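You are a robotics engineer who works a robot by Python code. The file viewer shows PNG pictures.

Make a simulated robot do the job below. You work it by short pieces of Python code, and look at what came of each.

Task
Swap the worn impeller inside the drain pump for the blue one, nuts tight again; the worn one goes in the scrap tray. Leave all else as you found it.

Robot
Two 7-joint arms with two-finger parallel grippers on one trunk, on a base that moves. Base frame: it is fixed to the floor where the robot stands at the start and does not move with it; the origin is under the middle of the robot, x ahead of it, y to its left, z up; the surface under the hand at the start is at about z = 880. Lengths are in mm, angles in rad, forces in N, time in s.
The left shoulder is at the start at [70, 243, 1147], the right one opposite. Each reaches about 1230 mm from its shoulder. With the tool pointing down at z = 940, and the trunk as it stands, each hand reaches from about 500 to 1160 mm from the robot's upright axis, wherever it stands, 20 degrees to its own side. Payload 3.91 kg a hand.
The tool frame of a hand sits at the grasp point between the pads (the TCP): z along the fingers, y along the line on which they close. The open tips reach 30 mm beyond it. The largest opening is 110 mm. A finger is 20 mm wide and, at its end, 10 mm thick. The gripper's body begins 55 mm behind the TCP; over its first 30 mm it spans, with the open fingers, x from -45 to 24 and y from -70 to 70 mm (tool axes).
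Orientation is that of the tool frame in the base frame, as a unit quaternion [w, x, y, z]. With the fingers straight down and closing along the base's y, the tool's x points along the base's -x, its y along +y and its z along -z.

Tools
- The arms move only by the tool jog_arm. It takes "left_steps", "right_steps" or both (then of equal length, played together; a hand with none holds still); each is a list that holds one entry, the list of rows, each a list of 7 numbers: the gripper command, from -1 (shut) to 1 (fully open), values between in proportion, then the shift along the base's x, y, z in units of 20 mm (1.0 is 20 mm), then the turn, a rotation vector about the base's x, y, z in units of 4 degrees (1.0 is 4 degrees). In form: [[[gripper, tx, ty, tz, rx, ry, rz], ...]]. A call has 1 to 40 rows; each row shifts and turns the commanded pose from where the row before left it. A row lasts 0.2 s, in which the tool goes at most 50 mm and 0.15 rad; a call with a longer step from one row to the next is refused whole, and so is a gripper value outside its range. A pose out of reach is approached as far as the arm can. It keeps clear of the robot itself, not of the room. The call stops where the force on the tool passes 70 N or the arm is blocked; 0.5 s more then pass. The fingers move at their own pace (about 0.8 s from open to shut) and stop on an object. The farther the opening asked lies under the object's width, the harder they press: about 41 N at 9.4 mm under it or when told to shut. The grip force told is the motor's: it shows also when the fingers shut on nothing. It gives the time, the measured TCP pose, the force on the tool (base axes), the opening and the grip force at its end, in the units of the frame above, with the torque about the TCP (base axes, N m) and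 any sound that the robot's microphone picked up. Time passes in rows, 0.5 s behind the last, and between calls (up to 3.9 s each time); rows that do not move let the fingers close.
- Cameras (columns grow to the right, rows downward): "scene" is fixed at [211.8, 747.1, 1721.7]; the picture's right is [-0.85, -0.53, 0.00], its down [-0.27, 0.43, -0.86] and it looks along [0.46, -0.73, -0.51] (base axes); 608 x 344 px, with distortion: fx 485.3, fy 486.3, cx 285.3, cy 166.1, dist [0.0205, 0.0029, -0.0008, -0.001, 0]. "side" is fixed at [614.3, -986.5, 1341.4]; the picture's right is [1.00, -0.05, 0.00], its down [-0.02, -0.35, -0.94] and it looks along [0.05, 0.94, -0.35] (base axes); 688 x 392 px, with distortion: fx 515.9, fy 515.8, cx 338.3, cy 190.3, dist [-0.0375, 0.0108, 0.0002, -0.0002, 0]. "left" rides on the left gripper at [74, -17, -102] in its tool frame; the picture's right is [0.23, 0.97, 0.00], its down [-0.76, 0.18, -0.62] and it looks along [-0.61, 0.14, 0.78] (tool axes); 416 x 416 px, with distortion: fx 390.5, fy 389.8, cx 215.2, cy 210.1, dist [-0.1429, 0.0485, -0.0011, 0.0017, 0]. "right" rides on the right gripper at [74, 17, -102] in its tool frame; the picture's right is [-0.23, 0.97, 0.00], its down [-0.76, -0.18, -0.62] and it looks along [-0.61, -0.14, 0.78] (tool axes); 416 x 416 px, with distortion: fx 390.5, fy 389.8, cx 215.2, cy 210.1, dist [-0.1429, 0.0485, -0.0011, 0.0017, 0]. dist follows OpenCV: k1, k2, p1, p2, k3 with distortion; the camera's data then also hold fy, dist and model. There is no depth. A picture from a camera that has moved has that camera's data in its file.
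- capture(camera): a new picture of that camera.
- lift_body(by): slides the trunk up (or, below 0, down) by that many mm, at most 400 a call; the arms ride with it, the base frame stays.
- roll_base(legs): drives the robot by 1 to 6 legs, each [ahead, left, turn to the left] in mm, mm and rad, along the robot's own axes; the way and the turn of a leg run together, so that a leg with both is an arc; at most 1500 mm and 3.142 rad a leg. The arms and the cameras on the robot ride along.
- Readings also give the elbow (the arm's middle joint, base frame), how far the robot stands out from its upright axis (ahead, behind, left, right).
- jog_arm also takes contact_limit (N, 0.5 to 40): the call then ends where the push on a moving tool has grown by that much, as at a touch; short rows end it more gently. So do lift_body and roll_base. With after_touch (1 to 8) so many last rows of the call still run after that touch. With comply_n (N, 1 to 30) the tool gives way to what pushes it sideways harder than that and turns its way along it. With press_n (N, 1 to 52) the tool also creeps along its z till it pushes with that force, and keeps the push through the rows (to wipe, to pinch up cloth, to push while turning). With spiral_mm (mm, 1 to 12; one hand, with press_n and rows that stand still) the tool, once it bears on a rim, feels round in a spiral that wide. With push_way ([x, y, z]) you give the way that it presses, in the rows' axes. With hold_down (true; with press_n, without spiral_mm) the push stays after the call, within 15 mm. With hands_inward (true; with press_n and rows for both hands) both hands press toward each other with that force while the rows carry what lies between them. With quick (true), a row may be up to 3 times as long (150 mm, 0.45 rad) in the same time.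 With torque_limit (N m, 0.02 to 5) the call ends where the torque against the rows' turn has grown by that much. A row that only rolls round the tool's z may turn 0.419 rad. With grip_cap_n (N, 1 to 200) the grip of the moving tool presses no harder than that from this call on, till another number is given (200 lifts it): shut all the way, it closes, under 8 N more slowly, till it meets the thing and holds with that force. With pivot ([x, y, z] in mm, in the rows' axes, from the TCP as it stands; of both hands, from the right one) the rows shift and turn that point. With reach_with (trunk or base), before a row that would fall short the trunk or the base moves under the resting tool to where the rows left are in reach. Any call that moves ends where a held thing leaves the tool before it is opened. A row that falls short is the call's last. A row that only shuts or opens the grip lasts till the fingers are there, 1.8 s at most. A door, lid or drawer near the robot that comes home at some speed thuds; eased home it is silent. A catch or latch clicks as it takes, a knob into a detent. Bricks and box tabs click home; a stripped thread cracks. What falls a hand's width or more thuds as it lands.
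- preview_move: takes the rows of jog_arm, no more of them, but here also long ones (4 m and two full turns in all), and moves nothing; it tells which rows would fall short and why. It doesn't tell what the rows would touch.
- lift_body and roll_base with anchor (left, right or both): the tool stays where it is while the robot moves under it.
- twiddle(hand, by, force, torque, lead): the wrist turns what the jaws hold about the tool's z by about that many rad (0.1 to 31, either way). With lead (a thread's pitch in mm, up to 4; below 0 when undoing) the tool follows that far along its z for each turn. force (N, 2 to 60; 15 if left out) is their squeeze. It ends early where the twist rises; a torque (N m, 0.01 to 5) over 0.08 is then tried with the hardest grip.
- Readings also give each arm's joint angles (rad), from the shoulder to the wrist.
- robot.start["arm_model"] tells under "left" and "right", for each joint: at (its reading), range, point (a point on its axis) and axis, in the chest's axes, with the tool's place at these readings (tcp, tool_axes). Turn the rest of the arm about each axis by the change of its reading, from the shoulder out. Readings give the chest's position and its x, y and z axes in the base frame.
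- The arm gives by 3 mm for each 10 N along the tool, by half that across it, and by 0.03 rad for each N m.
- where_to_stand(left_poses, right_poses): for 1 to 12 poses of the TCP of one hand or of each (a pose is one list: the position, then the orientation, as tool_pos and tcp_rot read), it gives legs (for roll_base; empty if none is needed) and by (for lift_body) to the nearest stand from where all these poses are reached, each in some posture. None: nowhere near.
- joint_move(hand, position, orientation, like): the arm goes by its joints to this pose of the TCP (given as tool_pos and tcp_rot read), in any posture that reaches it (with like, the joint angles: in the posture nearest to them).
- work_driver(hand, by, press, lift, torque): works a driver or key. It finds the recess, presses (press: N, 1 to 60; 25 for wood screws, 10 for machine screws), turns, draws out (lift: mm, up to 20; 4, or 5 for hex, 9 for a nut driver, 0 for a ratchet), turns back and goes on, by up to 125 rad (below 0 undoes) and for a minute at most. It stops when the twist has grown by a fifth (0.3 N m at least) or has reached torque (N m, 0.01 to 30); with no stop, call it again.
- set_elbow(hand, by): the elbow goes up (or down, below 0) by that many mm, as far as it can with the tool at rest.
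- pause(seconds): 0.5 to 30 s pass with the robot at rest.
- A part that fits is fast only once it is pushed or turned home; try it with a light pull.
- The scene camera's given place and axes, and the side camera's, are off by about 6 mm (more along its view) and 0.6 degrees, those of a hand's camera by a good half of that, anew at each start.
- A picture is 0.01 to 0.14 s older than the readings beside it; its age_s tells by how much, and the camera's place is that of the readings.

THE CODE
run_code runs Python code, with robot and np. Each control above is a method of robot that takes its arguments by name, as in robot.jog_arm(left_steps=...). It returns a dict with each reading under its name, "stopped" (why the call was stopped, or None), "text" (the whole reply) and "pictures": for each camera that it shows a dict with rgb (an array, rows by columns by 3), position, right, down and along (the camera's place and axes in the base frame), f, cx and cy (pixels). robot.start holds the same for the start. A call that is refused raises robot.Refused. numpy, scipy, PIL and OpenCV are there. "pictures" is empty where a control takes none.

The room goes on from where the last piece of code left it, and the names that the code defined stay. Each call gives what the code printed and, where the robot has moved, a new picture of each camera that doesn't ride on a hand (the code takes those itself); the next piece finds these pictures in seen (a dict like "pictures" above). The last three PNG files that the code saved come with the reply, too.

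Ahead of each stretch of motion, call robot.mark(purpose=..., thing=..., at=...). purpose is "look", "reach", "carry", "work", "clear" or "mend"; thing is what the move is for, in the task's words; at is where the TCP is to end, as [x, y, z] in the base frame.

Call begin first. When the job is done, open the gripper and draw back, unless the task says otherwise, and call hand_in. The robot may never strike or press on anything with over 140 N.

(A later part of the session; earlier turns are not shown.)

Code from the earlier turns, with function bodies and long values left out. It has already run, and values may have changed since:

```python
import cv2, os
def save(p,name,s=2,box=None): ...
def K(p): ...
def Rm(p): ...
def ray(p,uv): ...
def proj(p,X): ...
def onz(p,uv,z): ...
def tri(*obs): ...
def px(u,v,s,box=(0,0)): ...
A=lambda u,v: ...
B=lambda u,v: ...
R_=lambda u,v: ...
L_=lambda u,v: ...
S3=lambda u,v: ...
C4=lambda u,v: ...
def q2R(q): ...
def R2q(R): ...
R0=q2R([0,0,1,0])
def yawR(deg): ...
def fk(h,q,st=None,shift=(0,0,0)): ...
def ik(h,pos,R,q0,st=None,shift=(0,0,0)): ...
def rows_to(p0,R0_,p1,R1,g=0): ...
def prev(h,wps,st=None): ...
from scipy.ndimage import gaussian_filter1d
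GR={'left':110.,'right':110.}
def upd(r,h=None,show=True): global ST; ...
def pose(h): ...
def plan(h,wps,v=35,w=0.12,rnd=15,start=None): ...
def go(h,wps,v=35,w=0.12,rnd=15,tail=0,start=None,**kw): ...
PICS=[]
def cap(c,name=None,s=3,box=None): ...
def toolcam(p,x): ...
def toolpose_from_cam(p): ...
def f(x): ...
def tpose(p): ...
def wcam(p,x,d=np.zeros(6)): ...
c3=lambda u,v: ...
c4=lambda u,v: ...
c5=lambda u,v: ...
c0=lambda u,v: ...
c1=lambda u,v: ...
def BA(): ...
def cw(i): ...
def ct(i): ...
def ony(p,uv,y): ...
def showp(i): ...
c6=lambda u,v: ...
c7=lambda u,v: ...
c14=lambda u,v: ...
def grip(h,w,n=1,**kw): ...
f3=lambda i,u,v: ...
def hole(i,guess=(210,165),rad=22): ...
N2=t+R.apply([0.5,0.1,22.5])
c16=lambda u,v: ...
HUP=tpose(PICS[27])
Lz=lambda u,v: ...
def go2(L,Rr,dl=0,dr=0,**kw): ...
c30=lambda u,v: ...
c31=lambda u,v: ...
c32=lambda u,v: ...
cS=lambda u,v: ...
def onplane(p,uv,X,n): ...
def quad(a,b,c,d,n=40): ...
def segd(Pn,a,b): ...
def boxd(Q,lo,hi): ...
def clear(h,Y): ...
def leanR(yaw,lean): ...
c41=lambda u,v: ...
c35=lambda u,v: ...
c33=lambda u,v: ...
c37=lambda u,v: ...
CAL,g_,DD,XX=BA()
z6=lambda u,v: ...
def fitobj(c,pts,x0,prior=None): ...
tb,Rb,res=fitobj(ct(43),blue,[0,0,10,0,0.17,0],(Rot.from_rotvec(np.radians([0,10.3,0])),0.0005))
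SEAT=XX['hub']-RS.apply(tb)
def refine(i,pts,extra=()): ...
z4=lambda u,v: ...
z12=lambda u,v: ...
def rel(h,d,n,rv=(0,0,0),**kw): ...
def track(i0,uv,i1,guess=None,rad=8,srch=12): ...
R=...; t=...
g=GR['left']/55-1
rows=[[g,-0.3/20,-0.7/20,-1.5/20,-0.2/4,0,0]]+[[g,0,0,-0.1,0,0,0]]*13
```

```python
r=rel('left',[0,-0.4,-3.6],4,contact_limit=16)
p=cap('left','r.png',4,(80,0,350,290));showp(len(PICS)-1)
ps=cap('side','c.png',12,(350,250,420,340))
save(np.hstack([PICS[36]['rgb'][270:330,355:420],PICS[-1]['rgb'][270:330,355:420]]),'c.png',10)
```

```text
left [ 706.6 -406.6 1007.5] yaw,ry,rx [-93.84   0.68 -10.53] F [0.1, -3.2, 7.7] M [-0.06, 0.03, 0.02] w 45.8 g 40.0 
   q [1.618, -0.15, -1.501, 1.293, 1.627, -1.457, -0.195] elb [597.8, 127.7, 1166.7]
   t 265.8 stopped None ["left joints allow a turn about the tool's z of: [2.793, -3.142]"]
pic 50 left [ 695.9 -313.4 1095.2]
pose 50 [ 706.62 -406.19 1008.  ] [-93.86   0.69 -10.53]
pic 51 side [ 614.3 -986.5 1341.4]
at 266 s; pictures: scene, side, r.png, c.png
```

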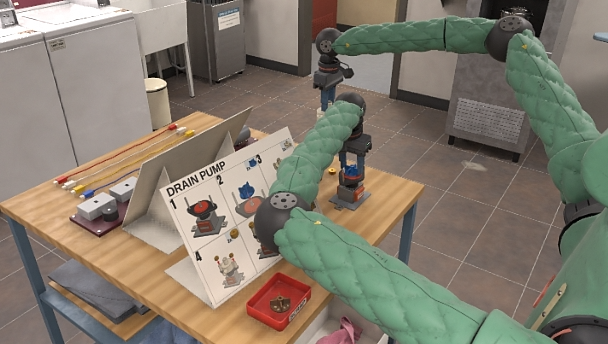

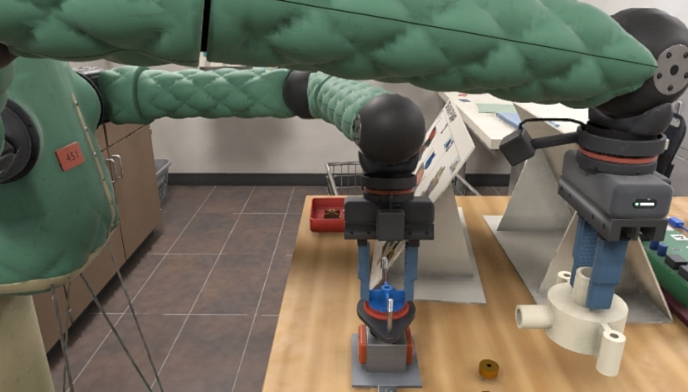

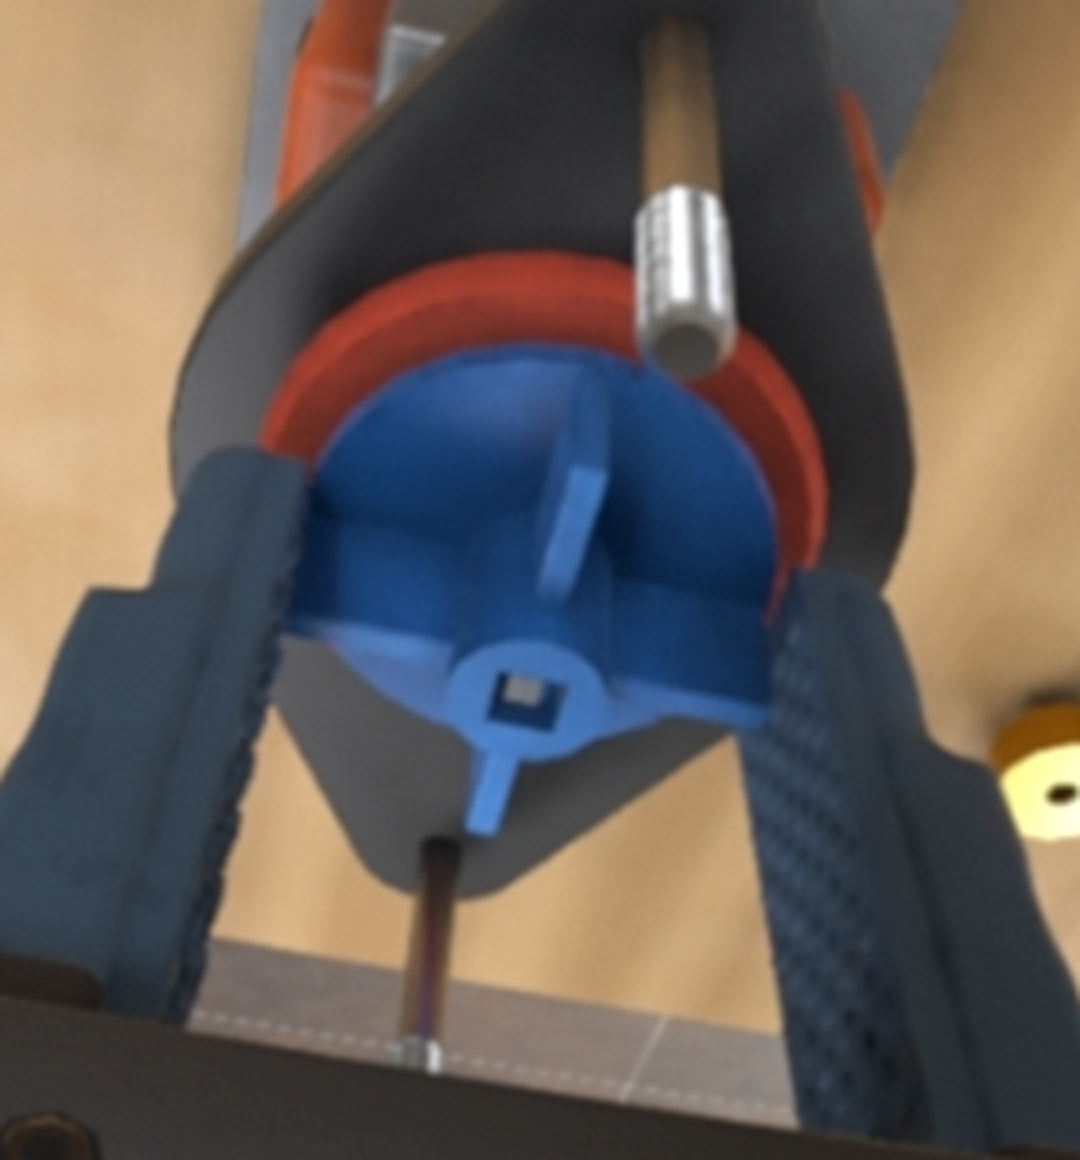

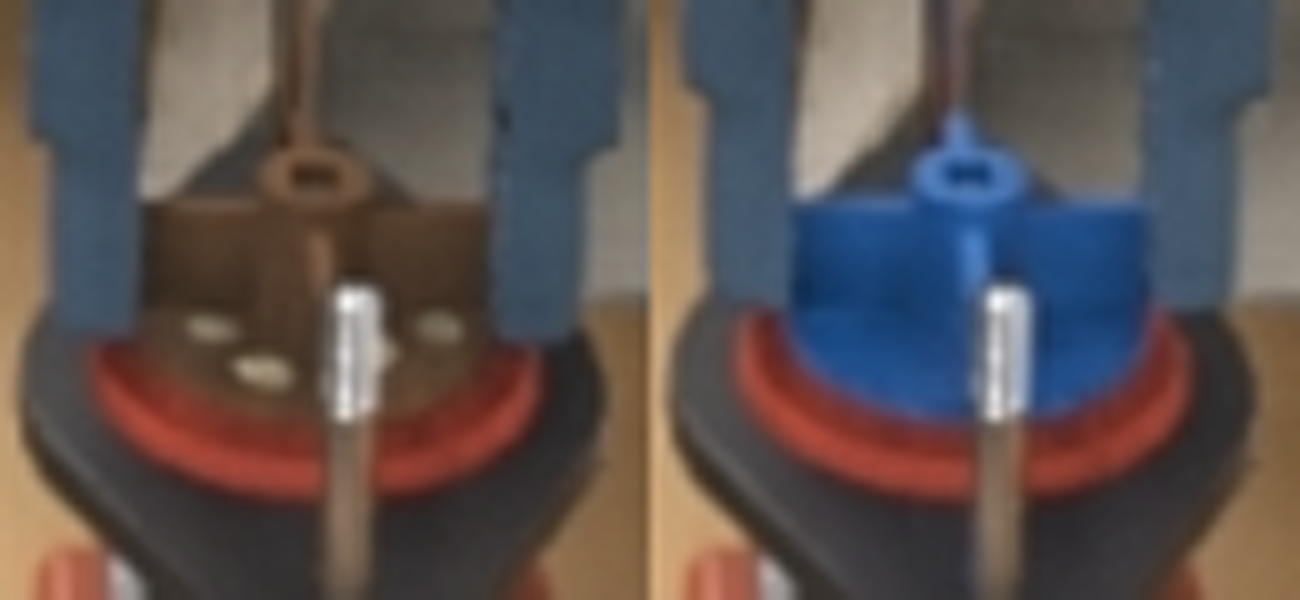

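```python
robot.mark(purpose='clear',thing='blue impeller, seated',at=[700,-30,1170])
GR['left']=58
r=rel('left',[0,0,2.5],2)
t,R=pose('left')
robot.mark(purpose='carry',thing='pump housing back onto its studs (left hand draws back)',at=[707,-411,1037])
L=plan('left',[(t+[0,0,75],R,62),([675,-290,1135],leanR(-94,6),80),([700,-30,1170],yawR(-90),110)],v=35,rnd=14)
Rr=plan('right',[(HUP[0]+[8,-7,10],HUP[1]),(HUP[0]+[0,0,-1],HUP[1])],v=22,rnd=4)
r=go2(L,Rr,dr=7)
p=cap('right','r.png',3);showp(len(PICS)-1);showp(27);showp(25)
ps=cap('side','c.png',8,(330,200,450,370))
```

```text
left [ 708.  -406.4 1007.1] yaw,ry,rx [-93.85   0.59 -10.13] F [0.0, 0.4, -0.2] M [-0.01, -0.01, -0.01] w 57.7 g 0.1 
   q [1.618, -0.152, -1.504, 1.293, 1.621, -1.457, -0.192] elb [596.3, 123.2, 1168.7]
   t 266.8 stopped None ["left joints allow a turn about the tool's z of: [2.793, -3.142]"]
22 239.8532884911108 every row is in reach
left [ 697.2  -29.9 1171.4] yaw,ry,rx [-90.08   0.16  -0.32] F [0.0, 0.1, 0.0] M [0.0, 0.01, 0.0] w 107.8 g 0.0 
   q [1.782, 0.45, -1.393, 1.792, 1.815, -1.78, -0.188] elb [558.7, 440.7, 1250.5]
right [ 707.6 -411.8 1096.7] yaw,ry,rx [-4.13  0.34  0.01] F [0.1, 0.1, -0.2] M [-0.03, -0.02, 0.02] w 27.2 g 32.8 
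   q [-0.6, 2.189, 0.604, 1.902, -1.122, 1.333, -2.433] elb [283.3, -674.5, 1393.3]
   t 271.5 stopped None ["left joints allow a turn about the tool's z of: [2.793, -3.316]", "right joints allow a turn about the tool's z of: [5.585, -0.524]"]
pic 52 right [ 633.6 -389.9 1199.2]
pose 52 [ 706.59 -412.09 1096.76] [-4.13  0.34 -0.05]
pose 27 [ 707.08 -411.69 1098.44] [-4.19  0.31  0.01]
pose 25 [ 707.57 -410.1  1037.77] [-4.19  0.32 -0.02]
pic 53 side [ 614.3 -986.5 1341.4]
at 272 s; pictures: scene, side, r.png, c.png
```

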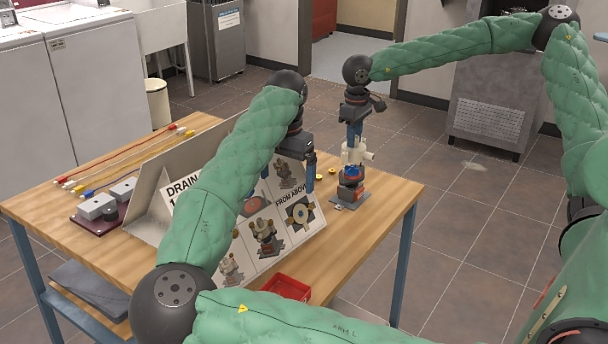

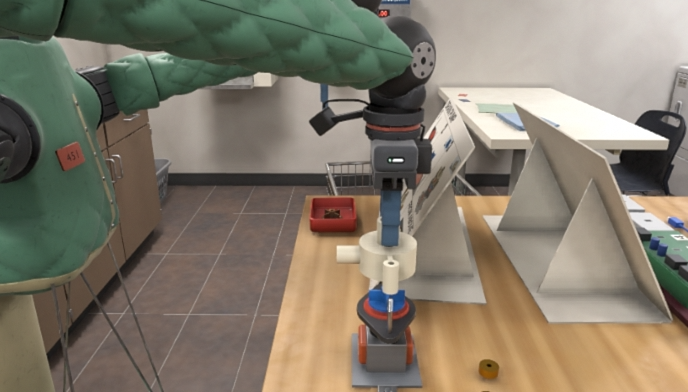

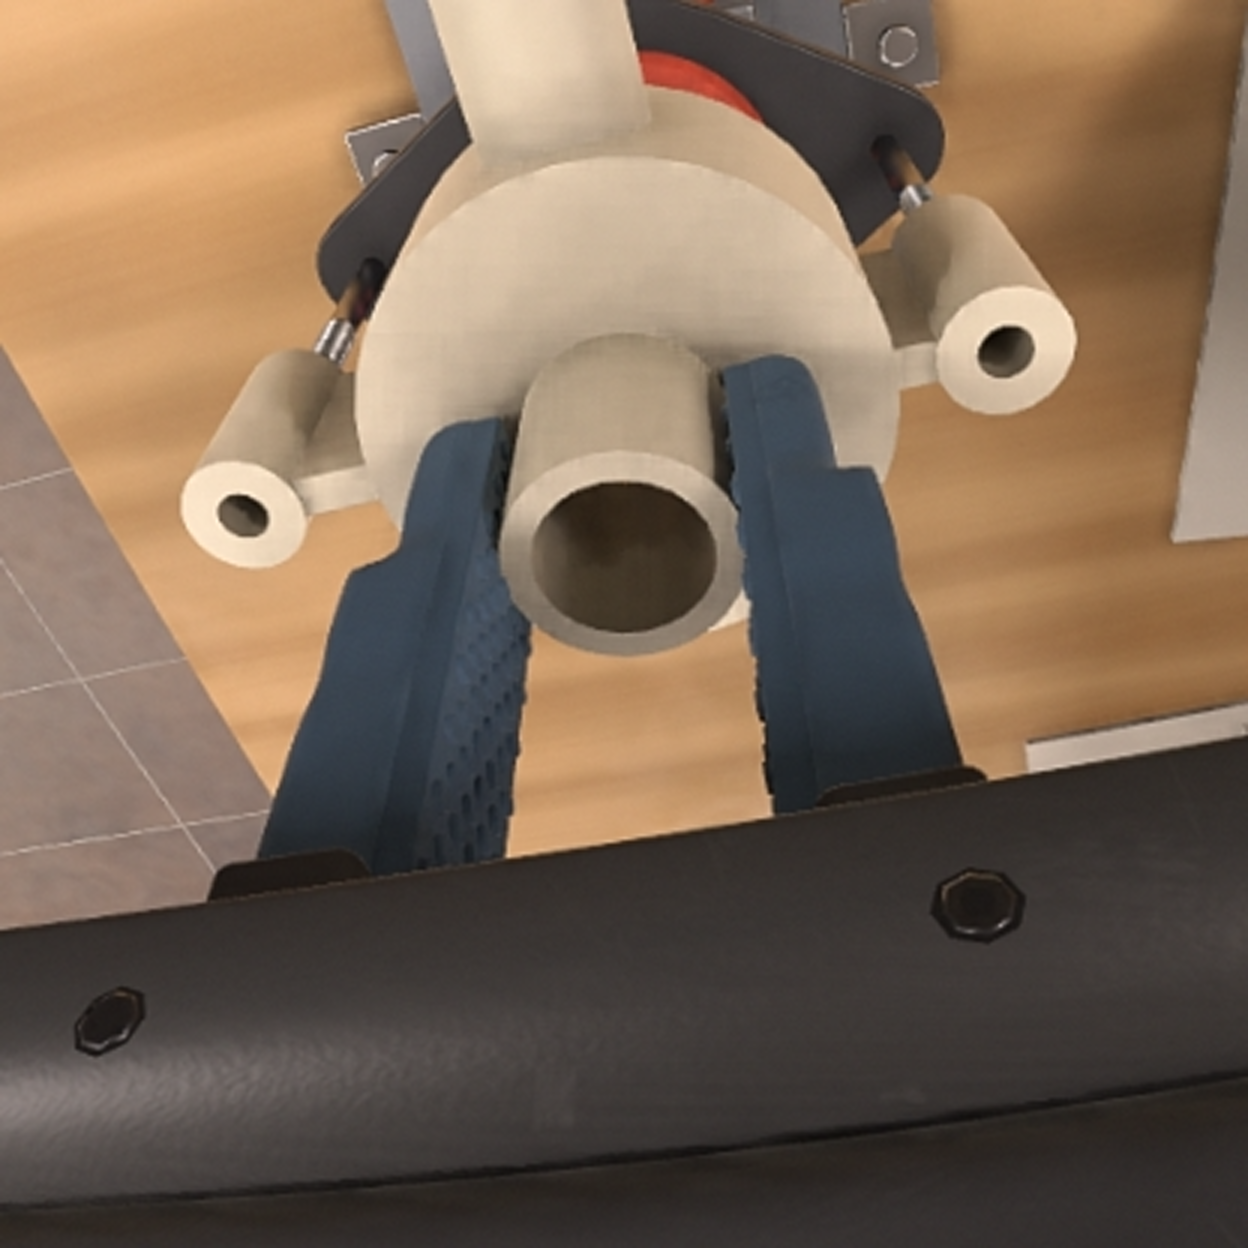

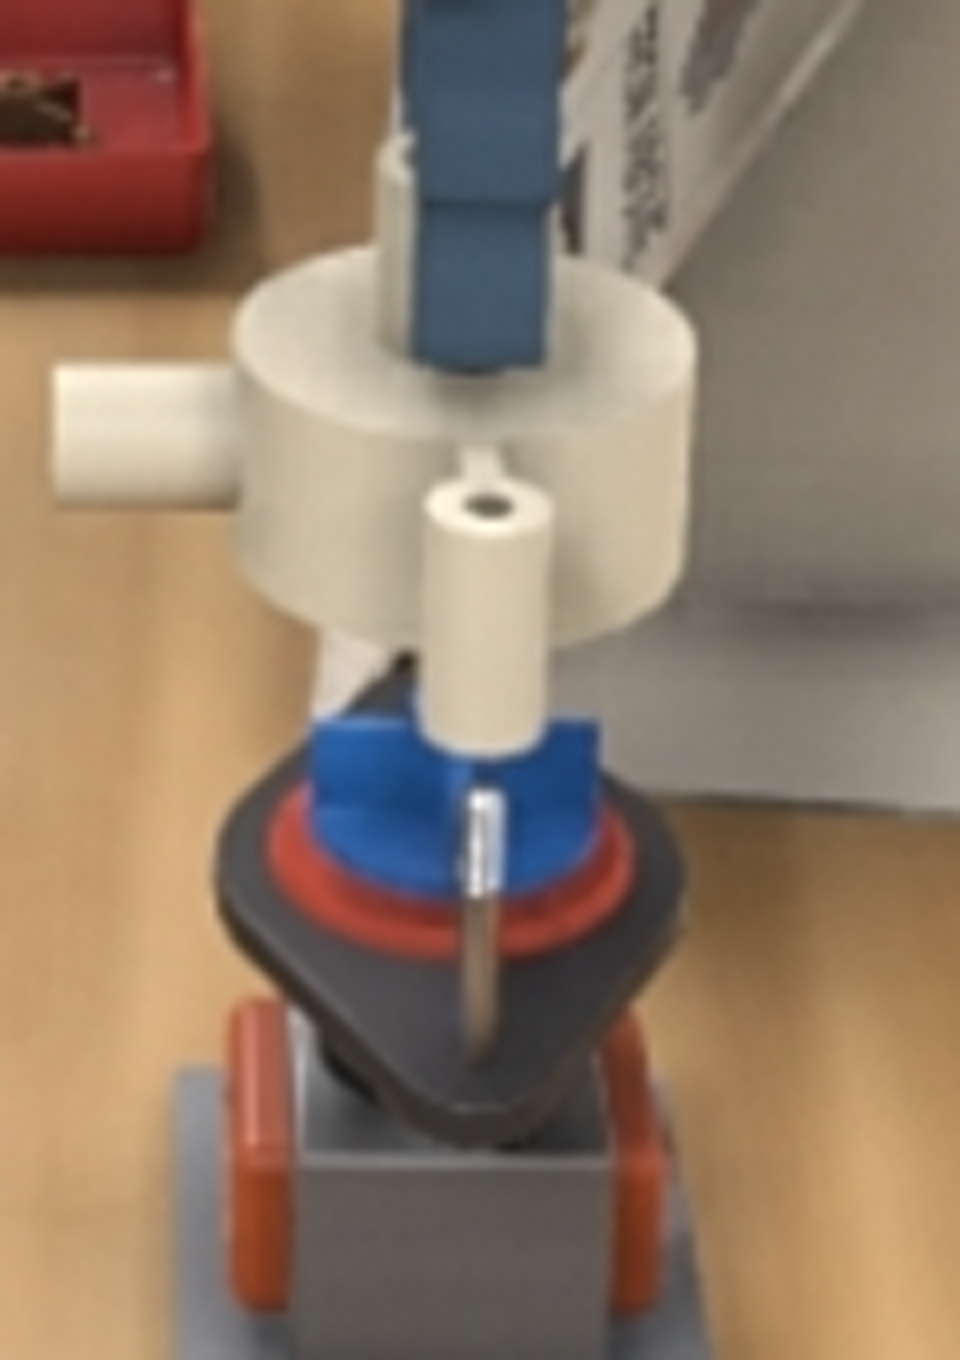

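```python
sR=np.array([702.25,-467.05]);sL=np.array([709.5,-361.4])
t,R=refine(52,[(np.r_[sR,966],px(374,268,3)),(np.r_[sL,966],px(885,148,3))])
t25,R25=tpose(PICS[25]);dn=R25.inv().apply([0,0,-1])
for uv in [(243,515),(1006,352)]:
    b=onz(ct(52),px(*uv,3),36.4)
    print('at grip',t25+R25.apply(b),'now bottom',t+R.apply(b+35.3*dn))
print(sR,sL)
print(ony(cw(53),c16(488,505)[1],-467.3),ony(cw(53),c16(483,728)[1],-467.3),ony(cw(53),c16(484,792)[1],-467.05))
```

```text
d [0.09 0.47 0.24] [ 0.02 -0.    0.04] [-0.06  0.51  0.3  -0.45]
at grip [ 702.89 -466.3  1001.42] now bottom [ 702.09 -467.84 1025.35]
at grip [ 710.37 -360.11 1001.34] now bottom [ 709.37 -361.64 1025.25]
[ 702.25 -467.05] [ 709.5 -361.4]
[ 701.57 -467.3  1060.79] [ 701.86 -467.3  1023.94] [ 702.35 -467.05 1012.88]
at 272 s; pictures: none, as the robot has not moved
```

```python
g=GR['right']/55-1
rows=[[g,0.1/20,0.25/20,-4/20,0,0,0]]*2+[[g,0,0,-2.5/20,0,0,0]]*4+[[g,0,0,-4.5/20,0,0,0]]*8+[[g,0,0,-2/20,0,0,0]]*6
r=upd(robot.jog_arm(right_steps=[rows],contact_limit=8),'right')
p=cap('right','r.png',3);showp(len(PICS)-1)
ps=cap('side','c.png',8,(330,200,450,370))
```

```text
right [ 706.  -410.2 1037.8] yaw,ry,rx [-4.13  0.23  0.01] F [0.9, -1.1, 0.1] M [-0.08, -0.03, 0.02] w 27.2 g 32.5 
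   q [-0.661, 2.189, 0.571, 1.93, -1.178, 1.244, -2.409] elb [294.6, -673.2, 1381.8]
   t 276.0 stopped stopped in row 20 (right hand): the force on the tool changed by as much as was asked; the commanded pose now lies on the row's line, as far along as the tool got ["right joints allow a turn about the tool's z of: [5.585, -0.524]", "stopped in row 20 (right hand): the force on the tool changed by as much as was asked; the commanded pose now lies on the row's line, as far along as the tool got"]
pic 54 right [ 635.6 -387.8 1140.8]
pose 54 [ 706.81 -410.24 1038.12] [-4.15  0.27 -0.04]
pic 55 side [ 614.3 -986.5 1341.4]
at 276 s; pictures: scene, side, r.png, c.png
```

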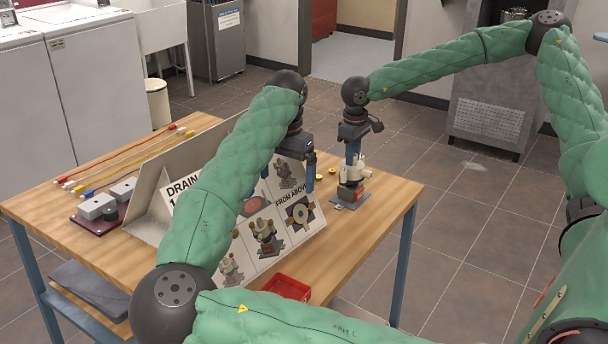

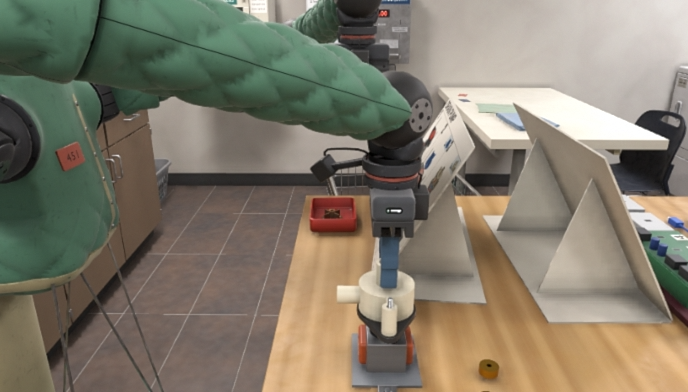

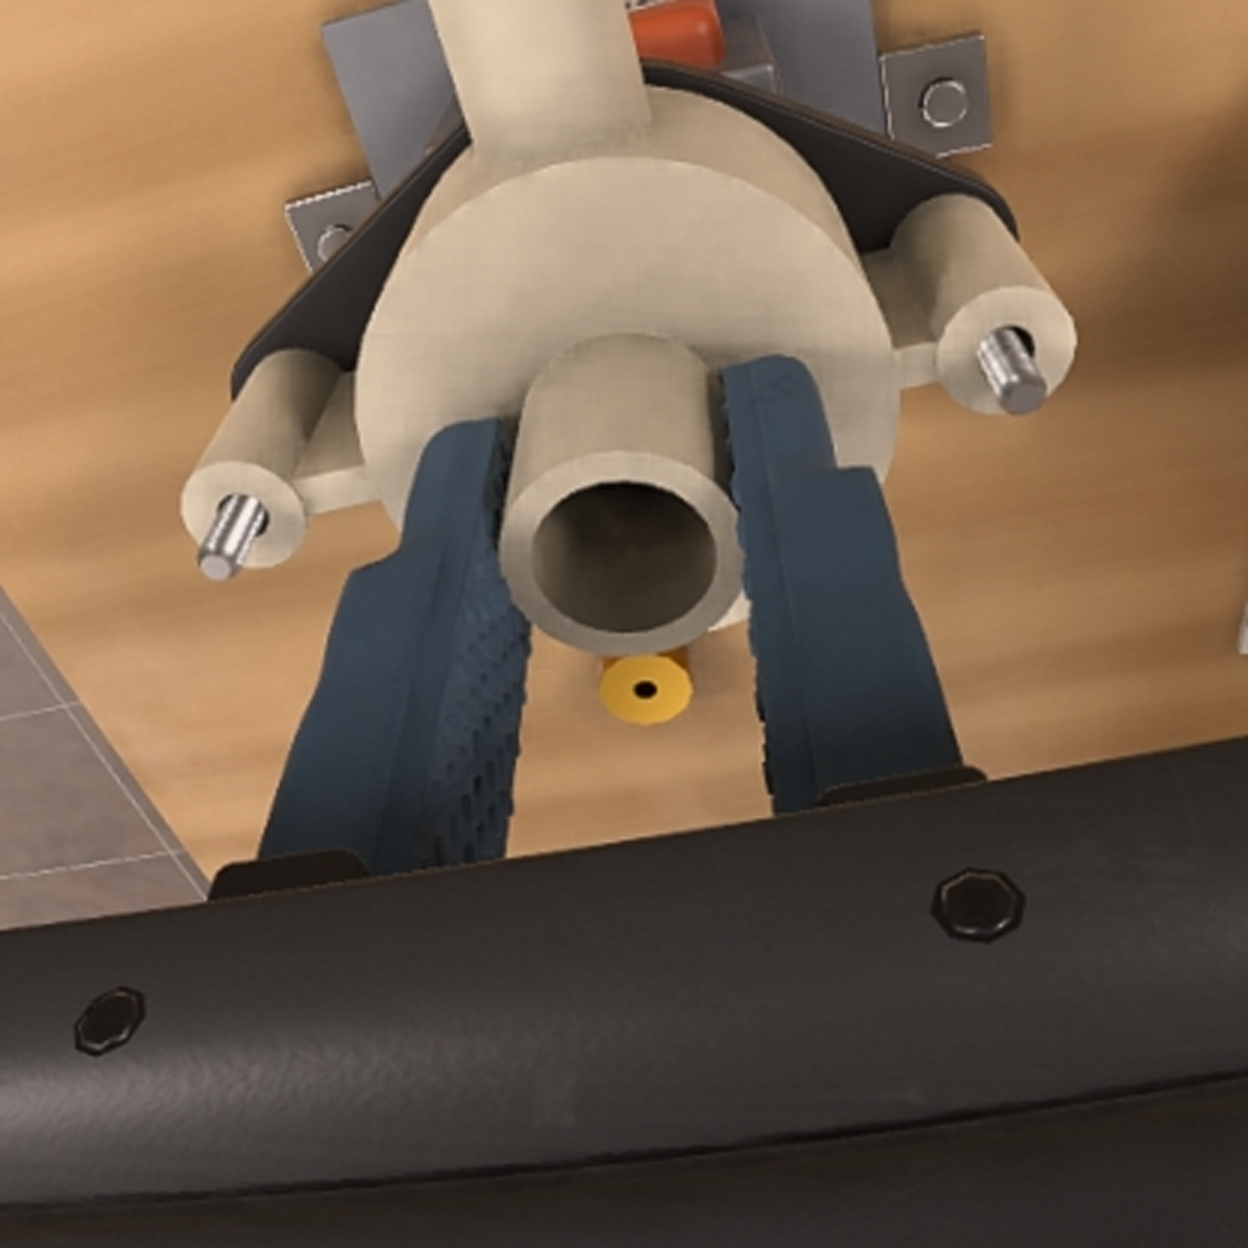

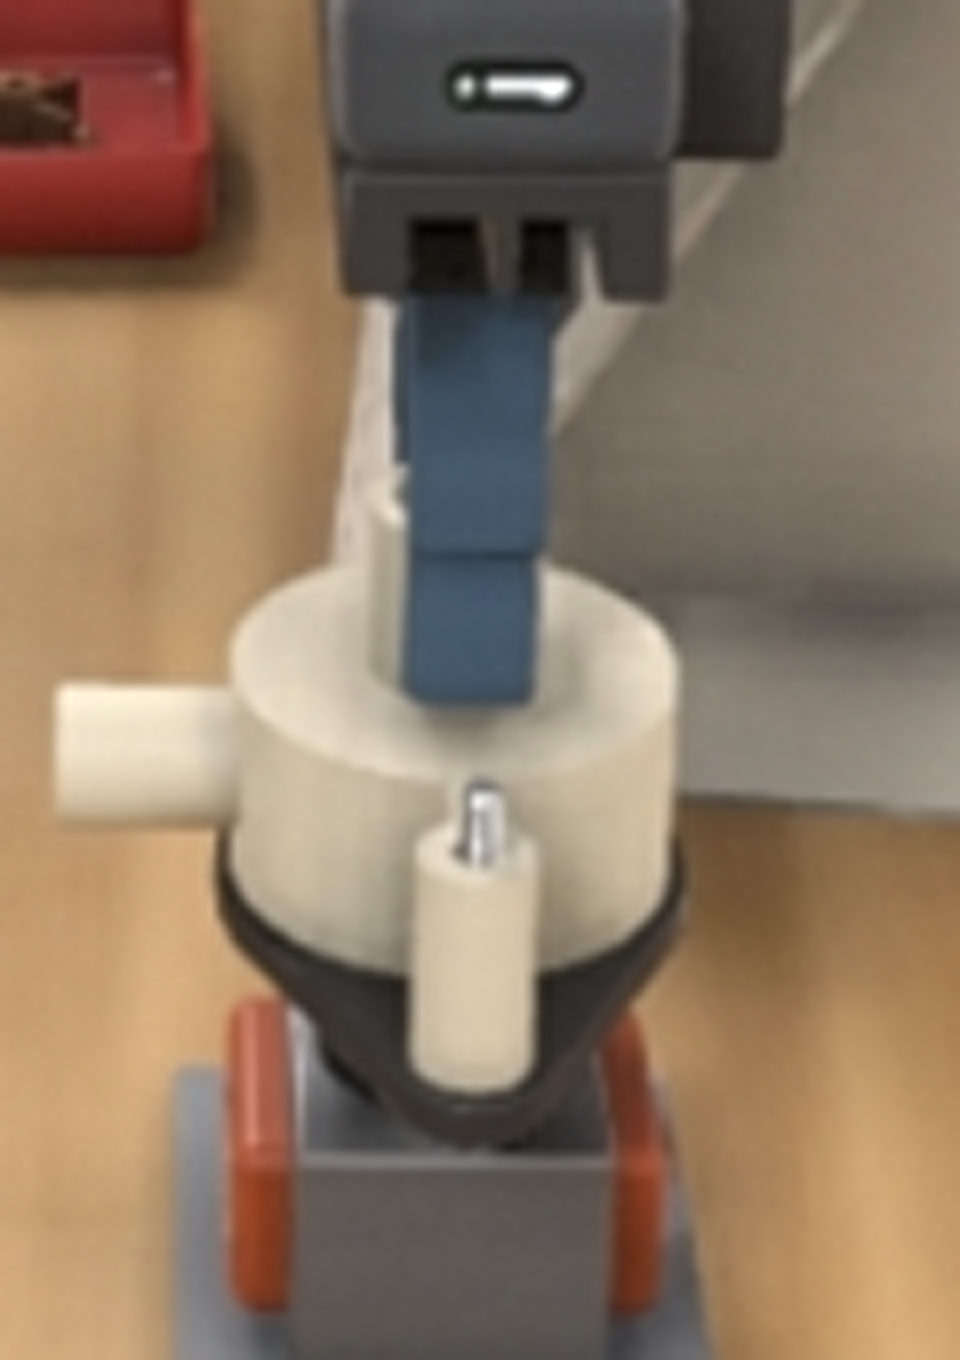

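```python
t,R=tpose(PICS[54])
robot.mark(purpose='clear',thing='pump housing, seated',at=[707,-410,1085])
grip('right',40)
robot.mark(purpose='reach',thing='far nut on the table',at=[840,-449,919])
r=go('right',[(t+[0,0,50],R),([815,-442,1070],yawR(-62)),([840.3,-449.2,995],yawR(-92)),([840.3,-449.2,938],yawR(-92))],v=32,w=0.14,rnd=11,start=(t,R))
p=cap('right','r.png',5,(110,60,330,260));showp(len(PICS)-1)
uv,inf=hole(len(PICS)-1,proj(cw(len(PICS)-1),N2),rad=16);print(uv,inf,onz(cw(len(PICS)-1),uv,N2[2]),N2)
```

```text
right [ 707.3 -410.9 1036.2] yaw,ry,rx [-4.13  0.34  0.01] F [-0.5, -0.9, -0.6] M [-0.03, -0.01, -0.01] w 40.0 g 0.1 
   q [-0.663, 2.189, 0.571, 1.93, -1.178, 1.243, -2.409] elb [294.6, -673.2, 1381.8]
   t 277.0 stopped None ['left_mean force: [0.14, -0.21, 0.0]', 'right_mean force: [0.27, -0.79, 0.25]', "right joints allow a turn about the tool's z of: [5.585, -0.524]"]
right [ 840.3 -448.4  937.4] yaw,ry,rx [-92.11   0.    -0.16] F [0.5, -0.1, 0.0] M [-0.04, -0.02, 0.0] w 40.0 g 0.2 
   q [-0.899, 2.414, 0.464, 1.58, -1.014, 1.019, -1.119] elb [413.0, -589.8, 1378.4]
   t 281.2 stopped None ["right joints allow a turn about the tool's z of: [4.189, -1.92]"]
pic 56 right [ 860.8 -372.8 1039.8]
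pose 56 [ 840.6  -447.55  937.82] [-92.06   0.09  -0.23]
(np.float64(206.54421768707482), np.float64(142.77551020408163)) (np.int32(14), np.int32(13), np.int32(147)) [ 839.   -448.91  897.55] [ 840.34 -448.96  897.55]
at 281 s; pictures: scene, side, r.png
```

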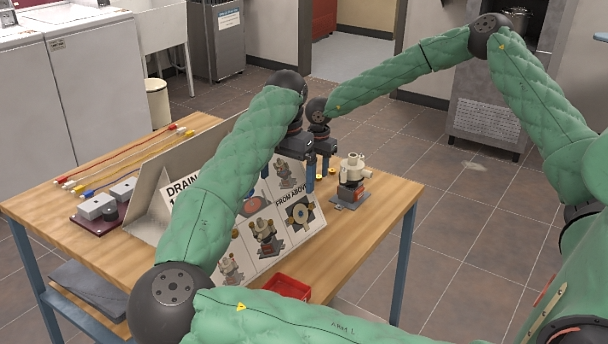

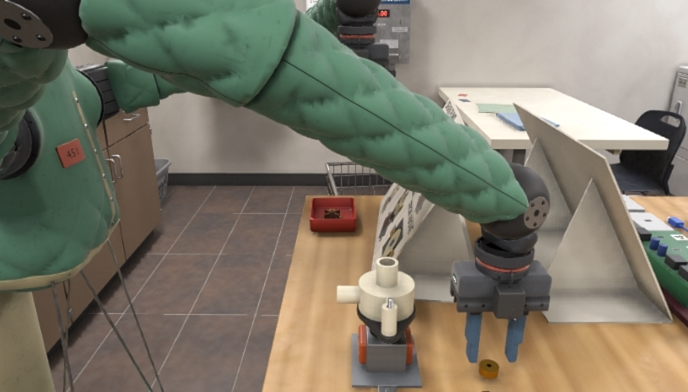

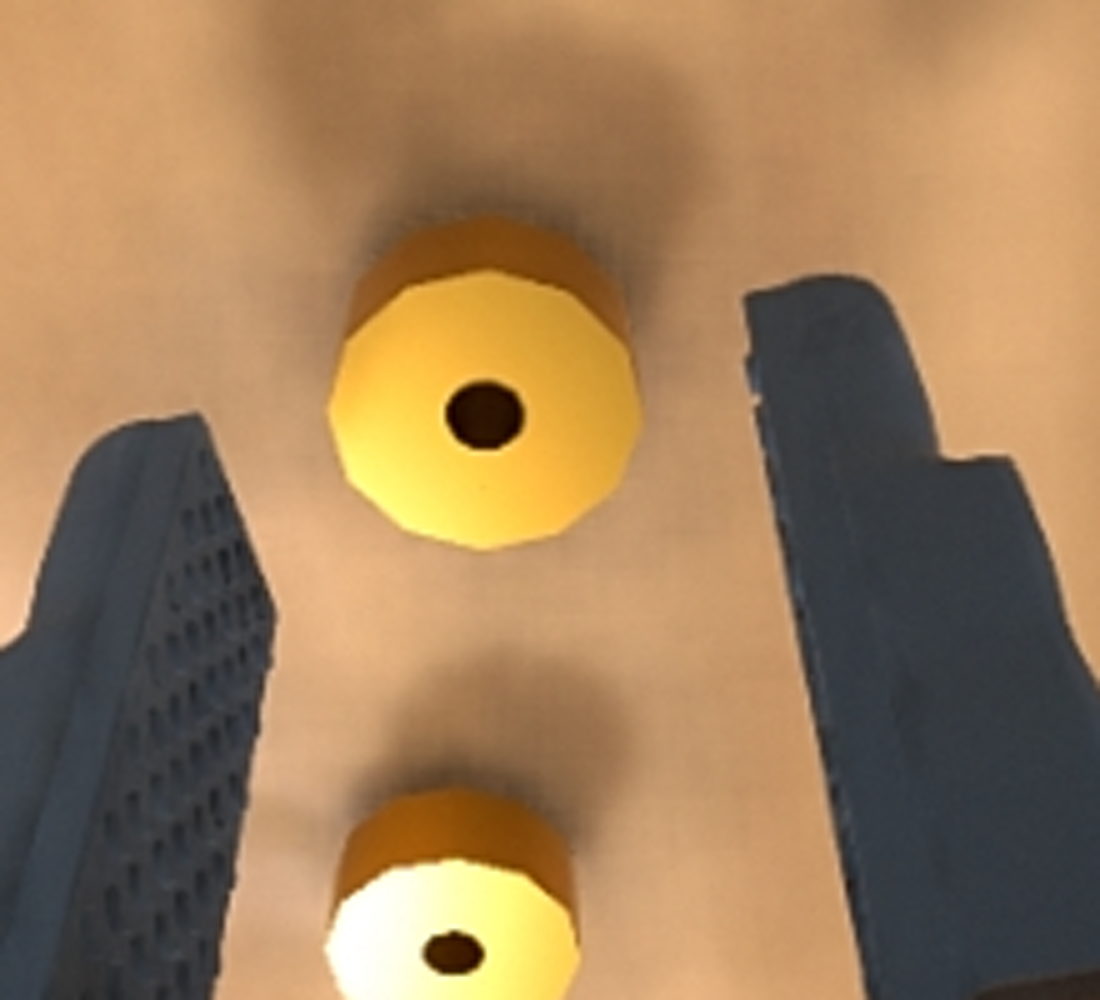

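```python
r=go('right',[([839.3,-448.9,918.5],yawR(-92),34)],v=9,start=tpose(PICS[56]))
r=grip('right',19)
p=cap('right','r.png',5,(110,60,330,260));NG=showp(len(PICS)-1)
uv,inf=hole(len(PICS)-1);print(uv,inf,onz(ct(len(PICS)-1),uv,NG[0][2]-897))
```

```text
right [ 839.7 -449.6  916.2] yaw,ry,rx [-91.94  -0.25   0.24] F [-0.4, -0.4, 0.0] M [-0.02, 0.05, 0.01] w 34.9 g 0.0 
   q [-0.922, 2.409, 0.461, 1.583, -1.023, 0.988, -1.121] elb [420.3, -591.5, 1370.5]
   t 282.7 stopped None ["right joints allow a turn about the tool's z of: [4.189, -1.92]"]
right [ 839.3 -449.8  917.1] yaw,ry,rx [-91.94  -0.17   0.32] F [-0.3, 0.8, -0.1] M [-0.01, -0.02, 0.02] w 24.4 g 23.0 
   q [-0.92, 2.407, 0.461, 1.581, -1.021, 0.991, -1.122] elb [417.7, -591.7, 1368.5]
   t 283.3 stopped None ['left_mean force: [-0.2, 0.12, 0.22]', 'right_mean force: [-0.09, -0.12, 0.0]', "right joints allow a turn about the tool's z of: [4.189, -1.92]"]
pic 57 right [ 858.9 -378.2 1020. ]
pose 57 [ 839.38 -450.36  917.31] [-91.98  -0.13   0.34]
(np.float64(208.22872340425533), np.float64(161.35106382978722)) (np.int32(17), np.int32(14), np.int32(188)) [ 1.72  0.21 20.31]
at 283 s; pictures: scene, side, r.png
```

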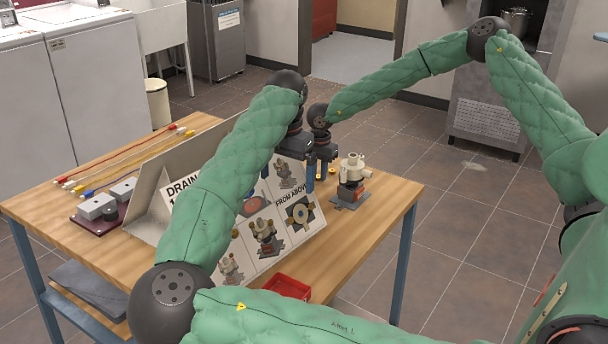

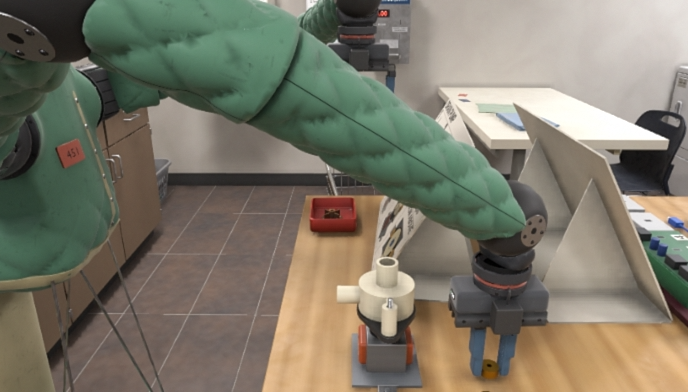

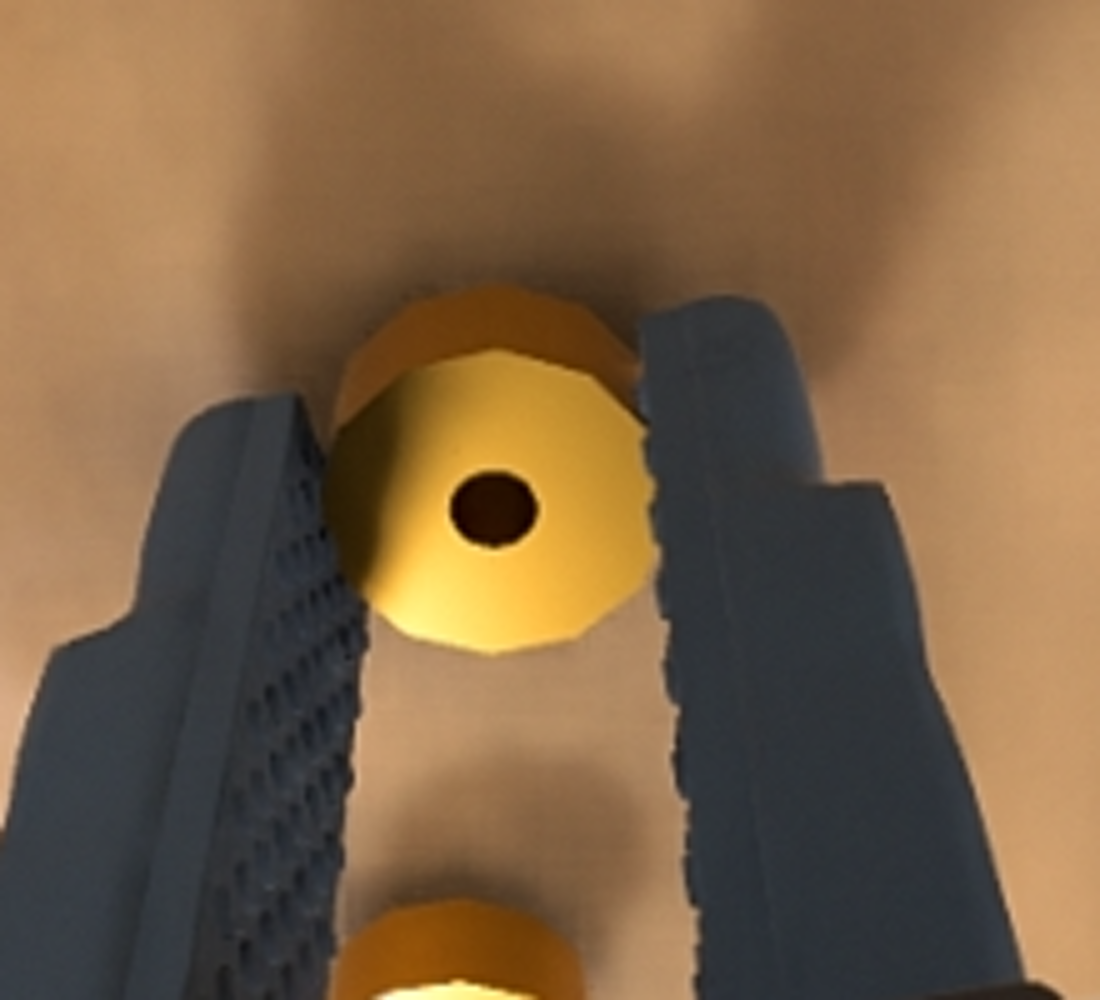

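```python
from scipy.ndimage import map_coordinates
def nutfit(i,z0=21):
    uv,_=hole(i);c=ct(i);C=onz(c,uv,z0);im=PICS[i]['rgb'].astype(float);ch=im[...,1]
    rr=np.linspace(11,15,81);out=[]
    an=np.radians(np.r_[np.arange(-45,45,1.5),np.arange(135,225,1.5)])
    for a in an:
        U=proj(c,C+np.c_[rr*np.cos(a),rr*np.sin(a),0*rr]);v=map_coordinates((ch/255)**2.2,[U[:,1],U[:,0]],order=3)
        d=np.abs(np.gradient(gaussian_filter1d(v,2)));out.append(rr[np.argmax(d)])
    out=np.array(out);return C,out[:60].mean(),out[60:].mean(),out.mean()
for i in (6,17,14,22,57):print(i,nutfit(i))
nb=np.array([1.4,0.1,20.8])
robot.mark(purpose='carry',thing='far nut onto its stud',at=[709,-363,1043])
t,R=NG;RN=yawR(-92)
T=np.r_[sL,1056]-RN.apply([nb[0],nb[1],0])
r=go('right',[(t+[0,0,70],RN),([805,-415,1080],),(T+[0,0,34],),(T,)],v=32,rnd=11,start=NG)
p=cap('right','r.png',5,(110,20,330,260));showp(len(PICS)-1)
ps=cap('side','c.png',12,(350,220,420,300))
```

```text
6 (array([-0.61,  0.7 , 21.  ]), np.float64(12.695), np.float64(13.040000000000001), np.float64(12.8675))
17 (array([-0.17, -0.03, 21.  ]), np.float64(12.543333333333333), np.float64(12.833333333333334), np.float64(12.688333333333333))
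14 (array([ 1.31,  0.02, 21.  ]), np.float64(12.634166666666667), np.float64(12.744166666666667), np.float64(12.689166666666665))
22 (array([ 1.24,  0.26, 21.  ]), np.float64(12.534166666666668), np.float64(12.685833333333331), np.float64(12.610000000000001))
57 (array([ 1.32,  0.1 , 21.  ]), np.float64(12.535833333333333), np.float64(12.788333333333334), np.float64(12.662083333333333))
right [ 709.4 -363.6 1056.7] yaw,ry,rx [-91.94   0.24   0.09] F [-0.1, -0.4, -0.3] M [0.0, -0.01, 0.0] w 24.3 g 22.8 
   q [-0.607, 2.328, 0.492, 1.944, -1.066, 1.141, -0.862] elb [315.8, -622.1, 1445.1]
   t 286.4 stopped None ["right joints allow a turn about the tool's z of: [4.014, -2.269]"]
pic 58 right [ 730.5 -290.5 1159.6]
pose 58 [ 709.86 -363.64 1057.15] [-92.     0.27   0.09]
pic 59 side [ 614.3 -986.5 1341.4]
at 286 s; pictures: scene, side, r.png, c.png
```

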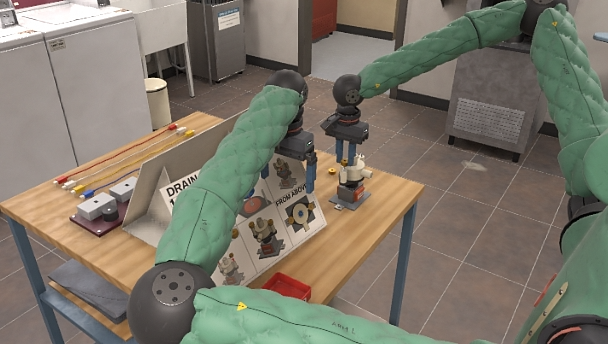

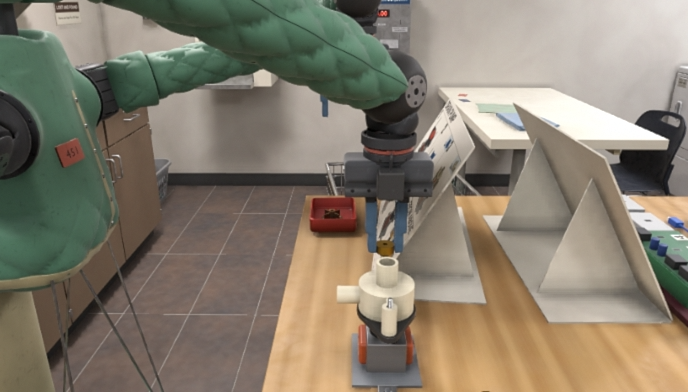

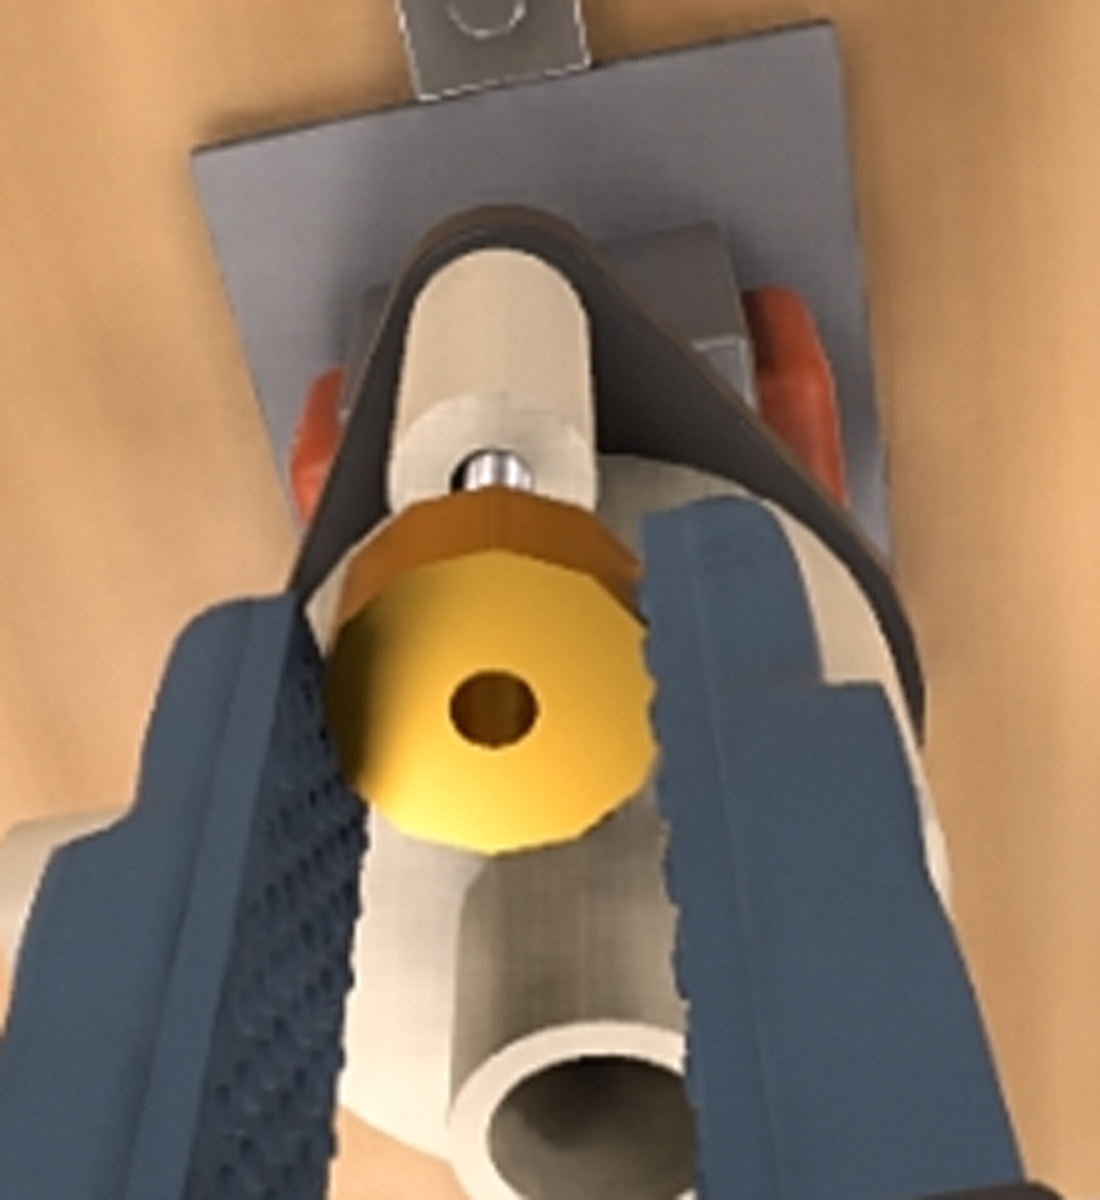

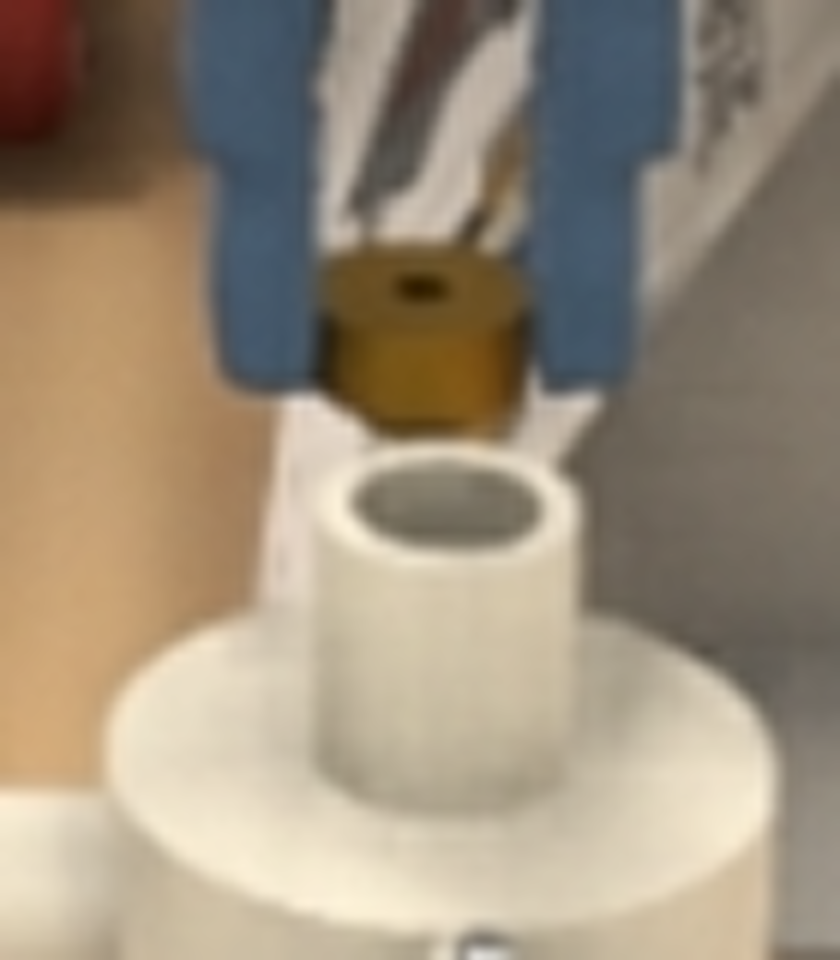

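```python
z5=lambda u,v:px(u,v,5,(110,20))
nb=np.array([1.1,0.05,21.4])
t,R=refine(58,[(np.r_[sL,1001.3],z5(499,481)),(XX['pl-+'],z5(190,155)),(XX['pl++'],z5(832,24))],[(59,nb,px(422,287,12,(350,220)))])
print(t+R.apply(nb+[0,0,17]),sL,XX['nutL'])
print(onz(cw(58),z5(499,481),1001.3),tpose(PICS[58])[0]+tpose(PICS[58])[1].apply(nb+[0,0,17]))
```

```text
d [-0.77 -1.19 -0.62] [0.01 0.1  0.03] [-0.16  0.5  -0.19  0.19 -0.41 -0.38 -0.84 -1.05]
[ 708.93 -363.67 1018.13] [ 709.5 -361.4] [ 709.2  -361.65 1018.06]
[ 710.33 -360.41 1001.3 ] [ 709.76 -362.49 1018.75]
at 286 s; pictures: none, as the robot has not moved
```

```python
r=rel('right',[0.4,1.8,-3],2)
p=cap('right','r.png',5,(110,20,330,260));showp(len(PICS)-1)
ps=cap('side')
t,R=refine(60,[(np.r_[sL,1001.3],track(58,z5(499,440),60,rad=9)+np.array([0,41/5])),(XX['pl-+'],track(58,z5(190,155),60)),(XX['pl++'],track(58,z5(832,24),60))],[(61,nb,track(59,px(422,287,12,(350,220)),61,rad=4))])
print(t+R.apply(nb+[0,0,17]),sL)
```

```text
right [ 709.2 -361.2 1052.4] yaw,ry,rx [-91.94   0.24   0.09] F [-1.1, 0.2, 0.0] M [0.05, -0.01, -0.02] w 24.3 g 23.5 
   q [-0.613, 2.332, 0.494, 1.944, -1.066, 1.136, -0.857] elb [318.9, -624.0, 1445.8]
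   t 286.9 stopped None ["right joints allow a turn about the tool's z of: [4.014, -2.269]"]
pic 60 right [ 731.2 -288.3 1155.5]
pose 60 [ 710.09 -361.33 1052.94] [-92.     0.28   0.09]
pic 61 side [ 614.3 -986.5 1341.4]
track [217.23 107.77] 0.342
track [147.43  55.43] 0.992
track [276.17  29.23] 0.99
track [384.54 244.12] 0.986
d [-3.52 -2.72  2.46] [ 0.49 -0.61  0.05] [-7.53  6.46  3.71 -3.17  2.53 -4.11 -6.19 -1.68]
[ 706.88 -362.56 1017.02] [ 709.5 -361.4]
at 287 s; pictures: scene, side, r.png
```

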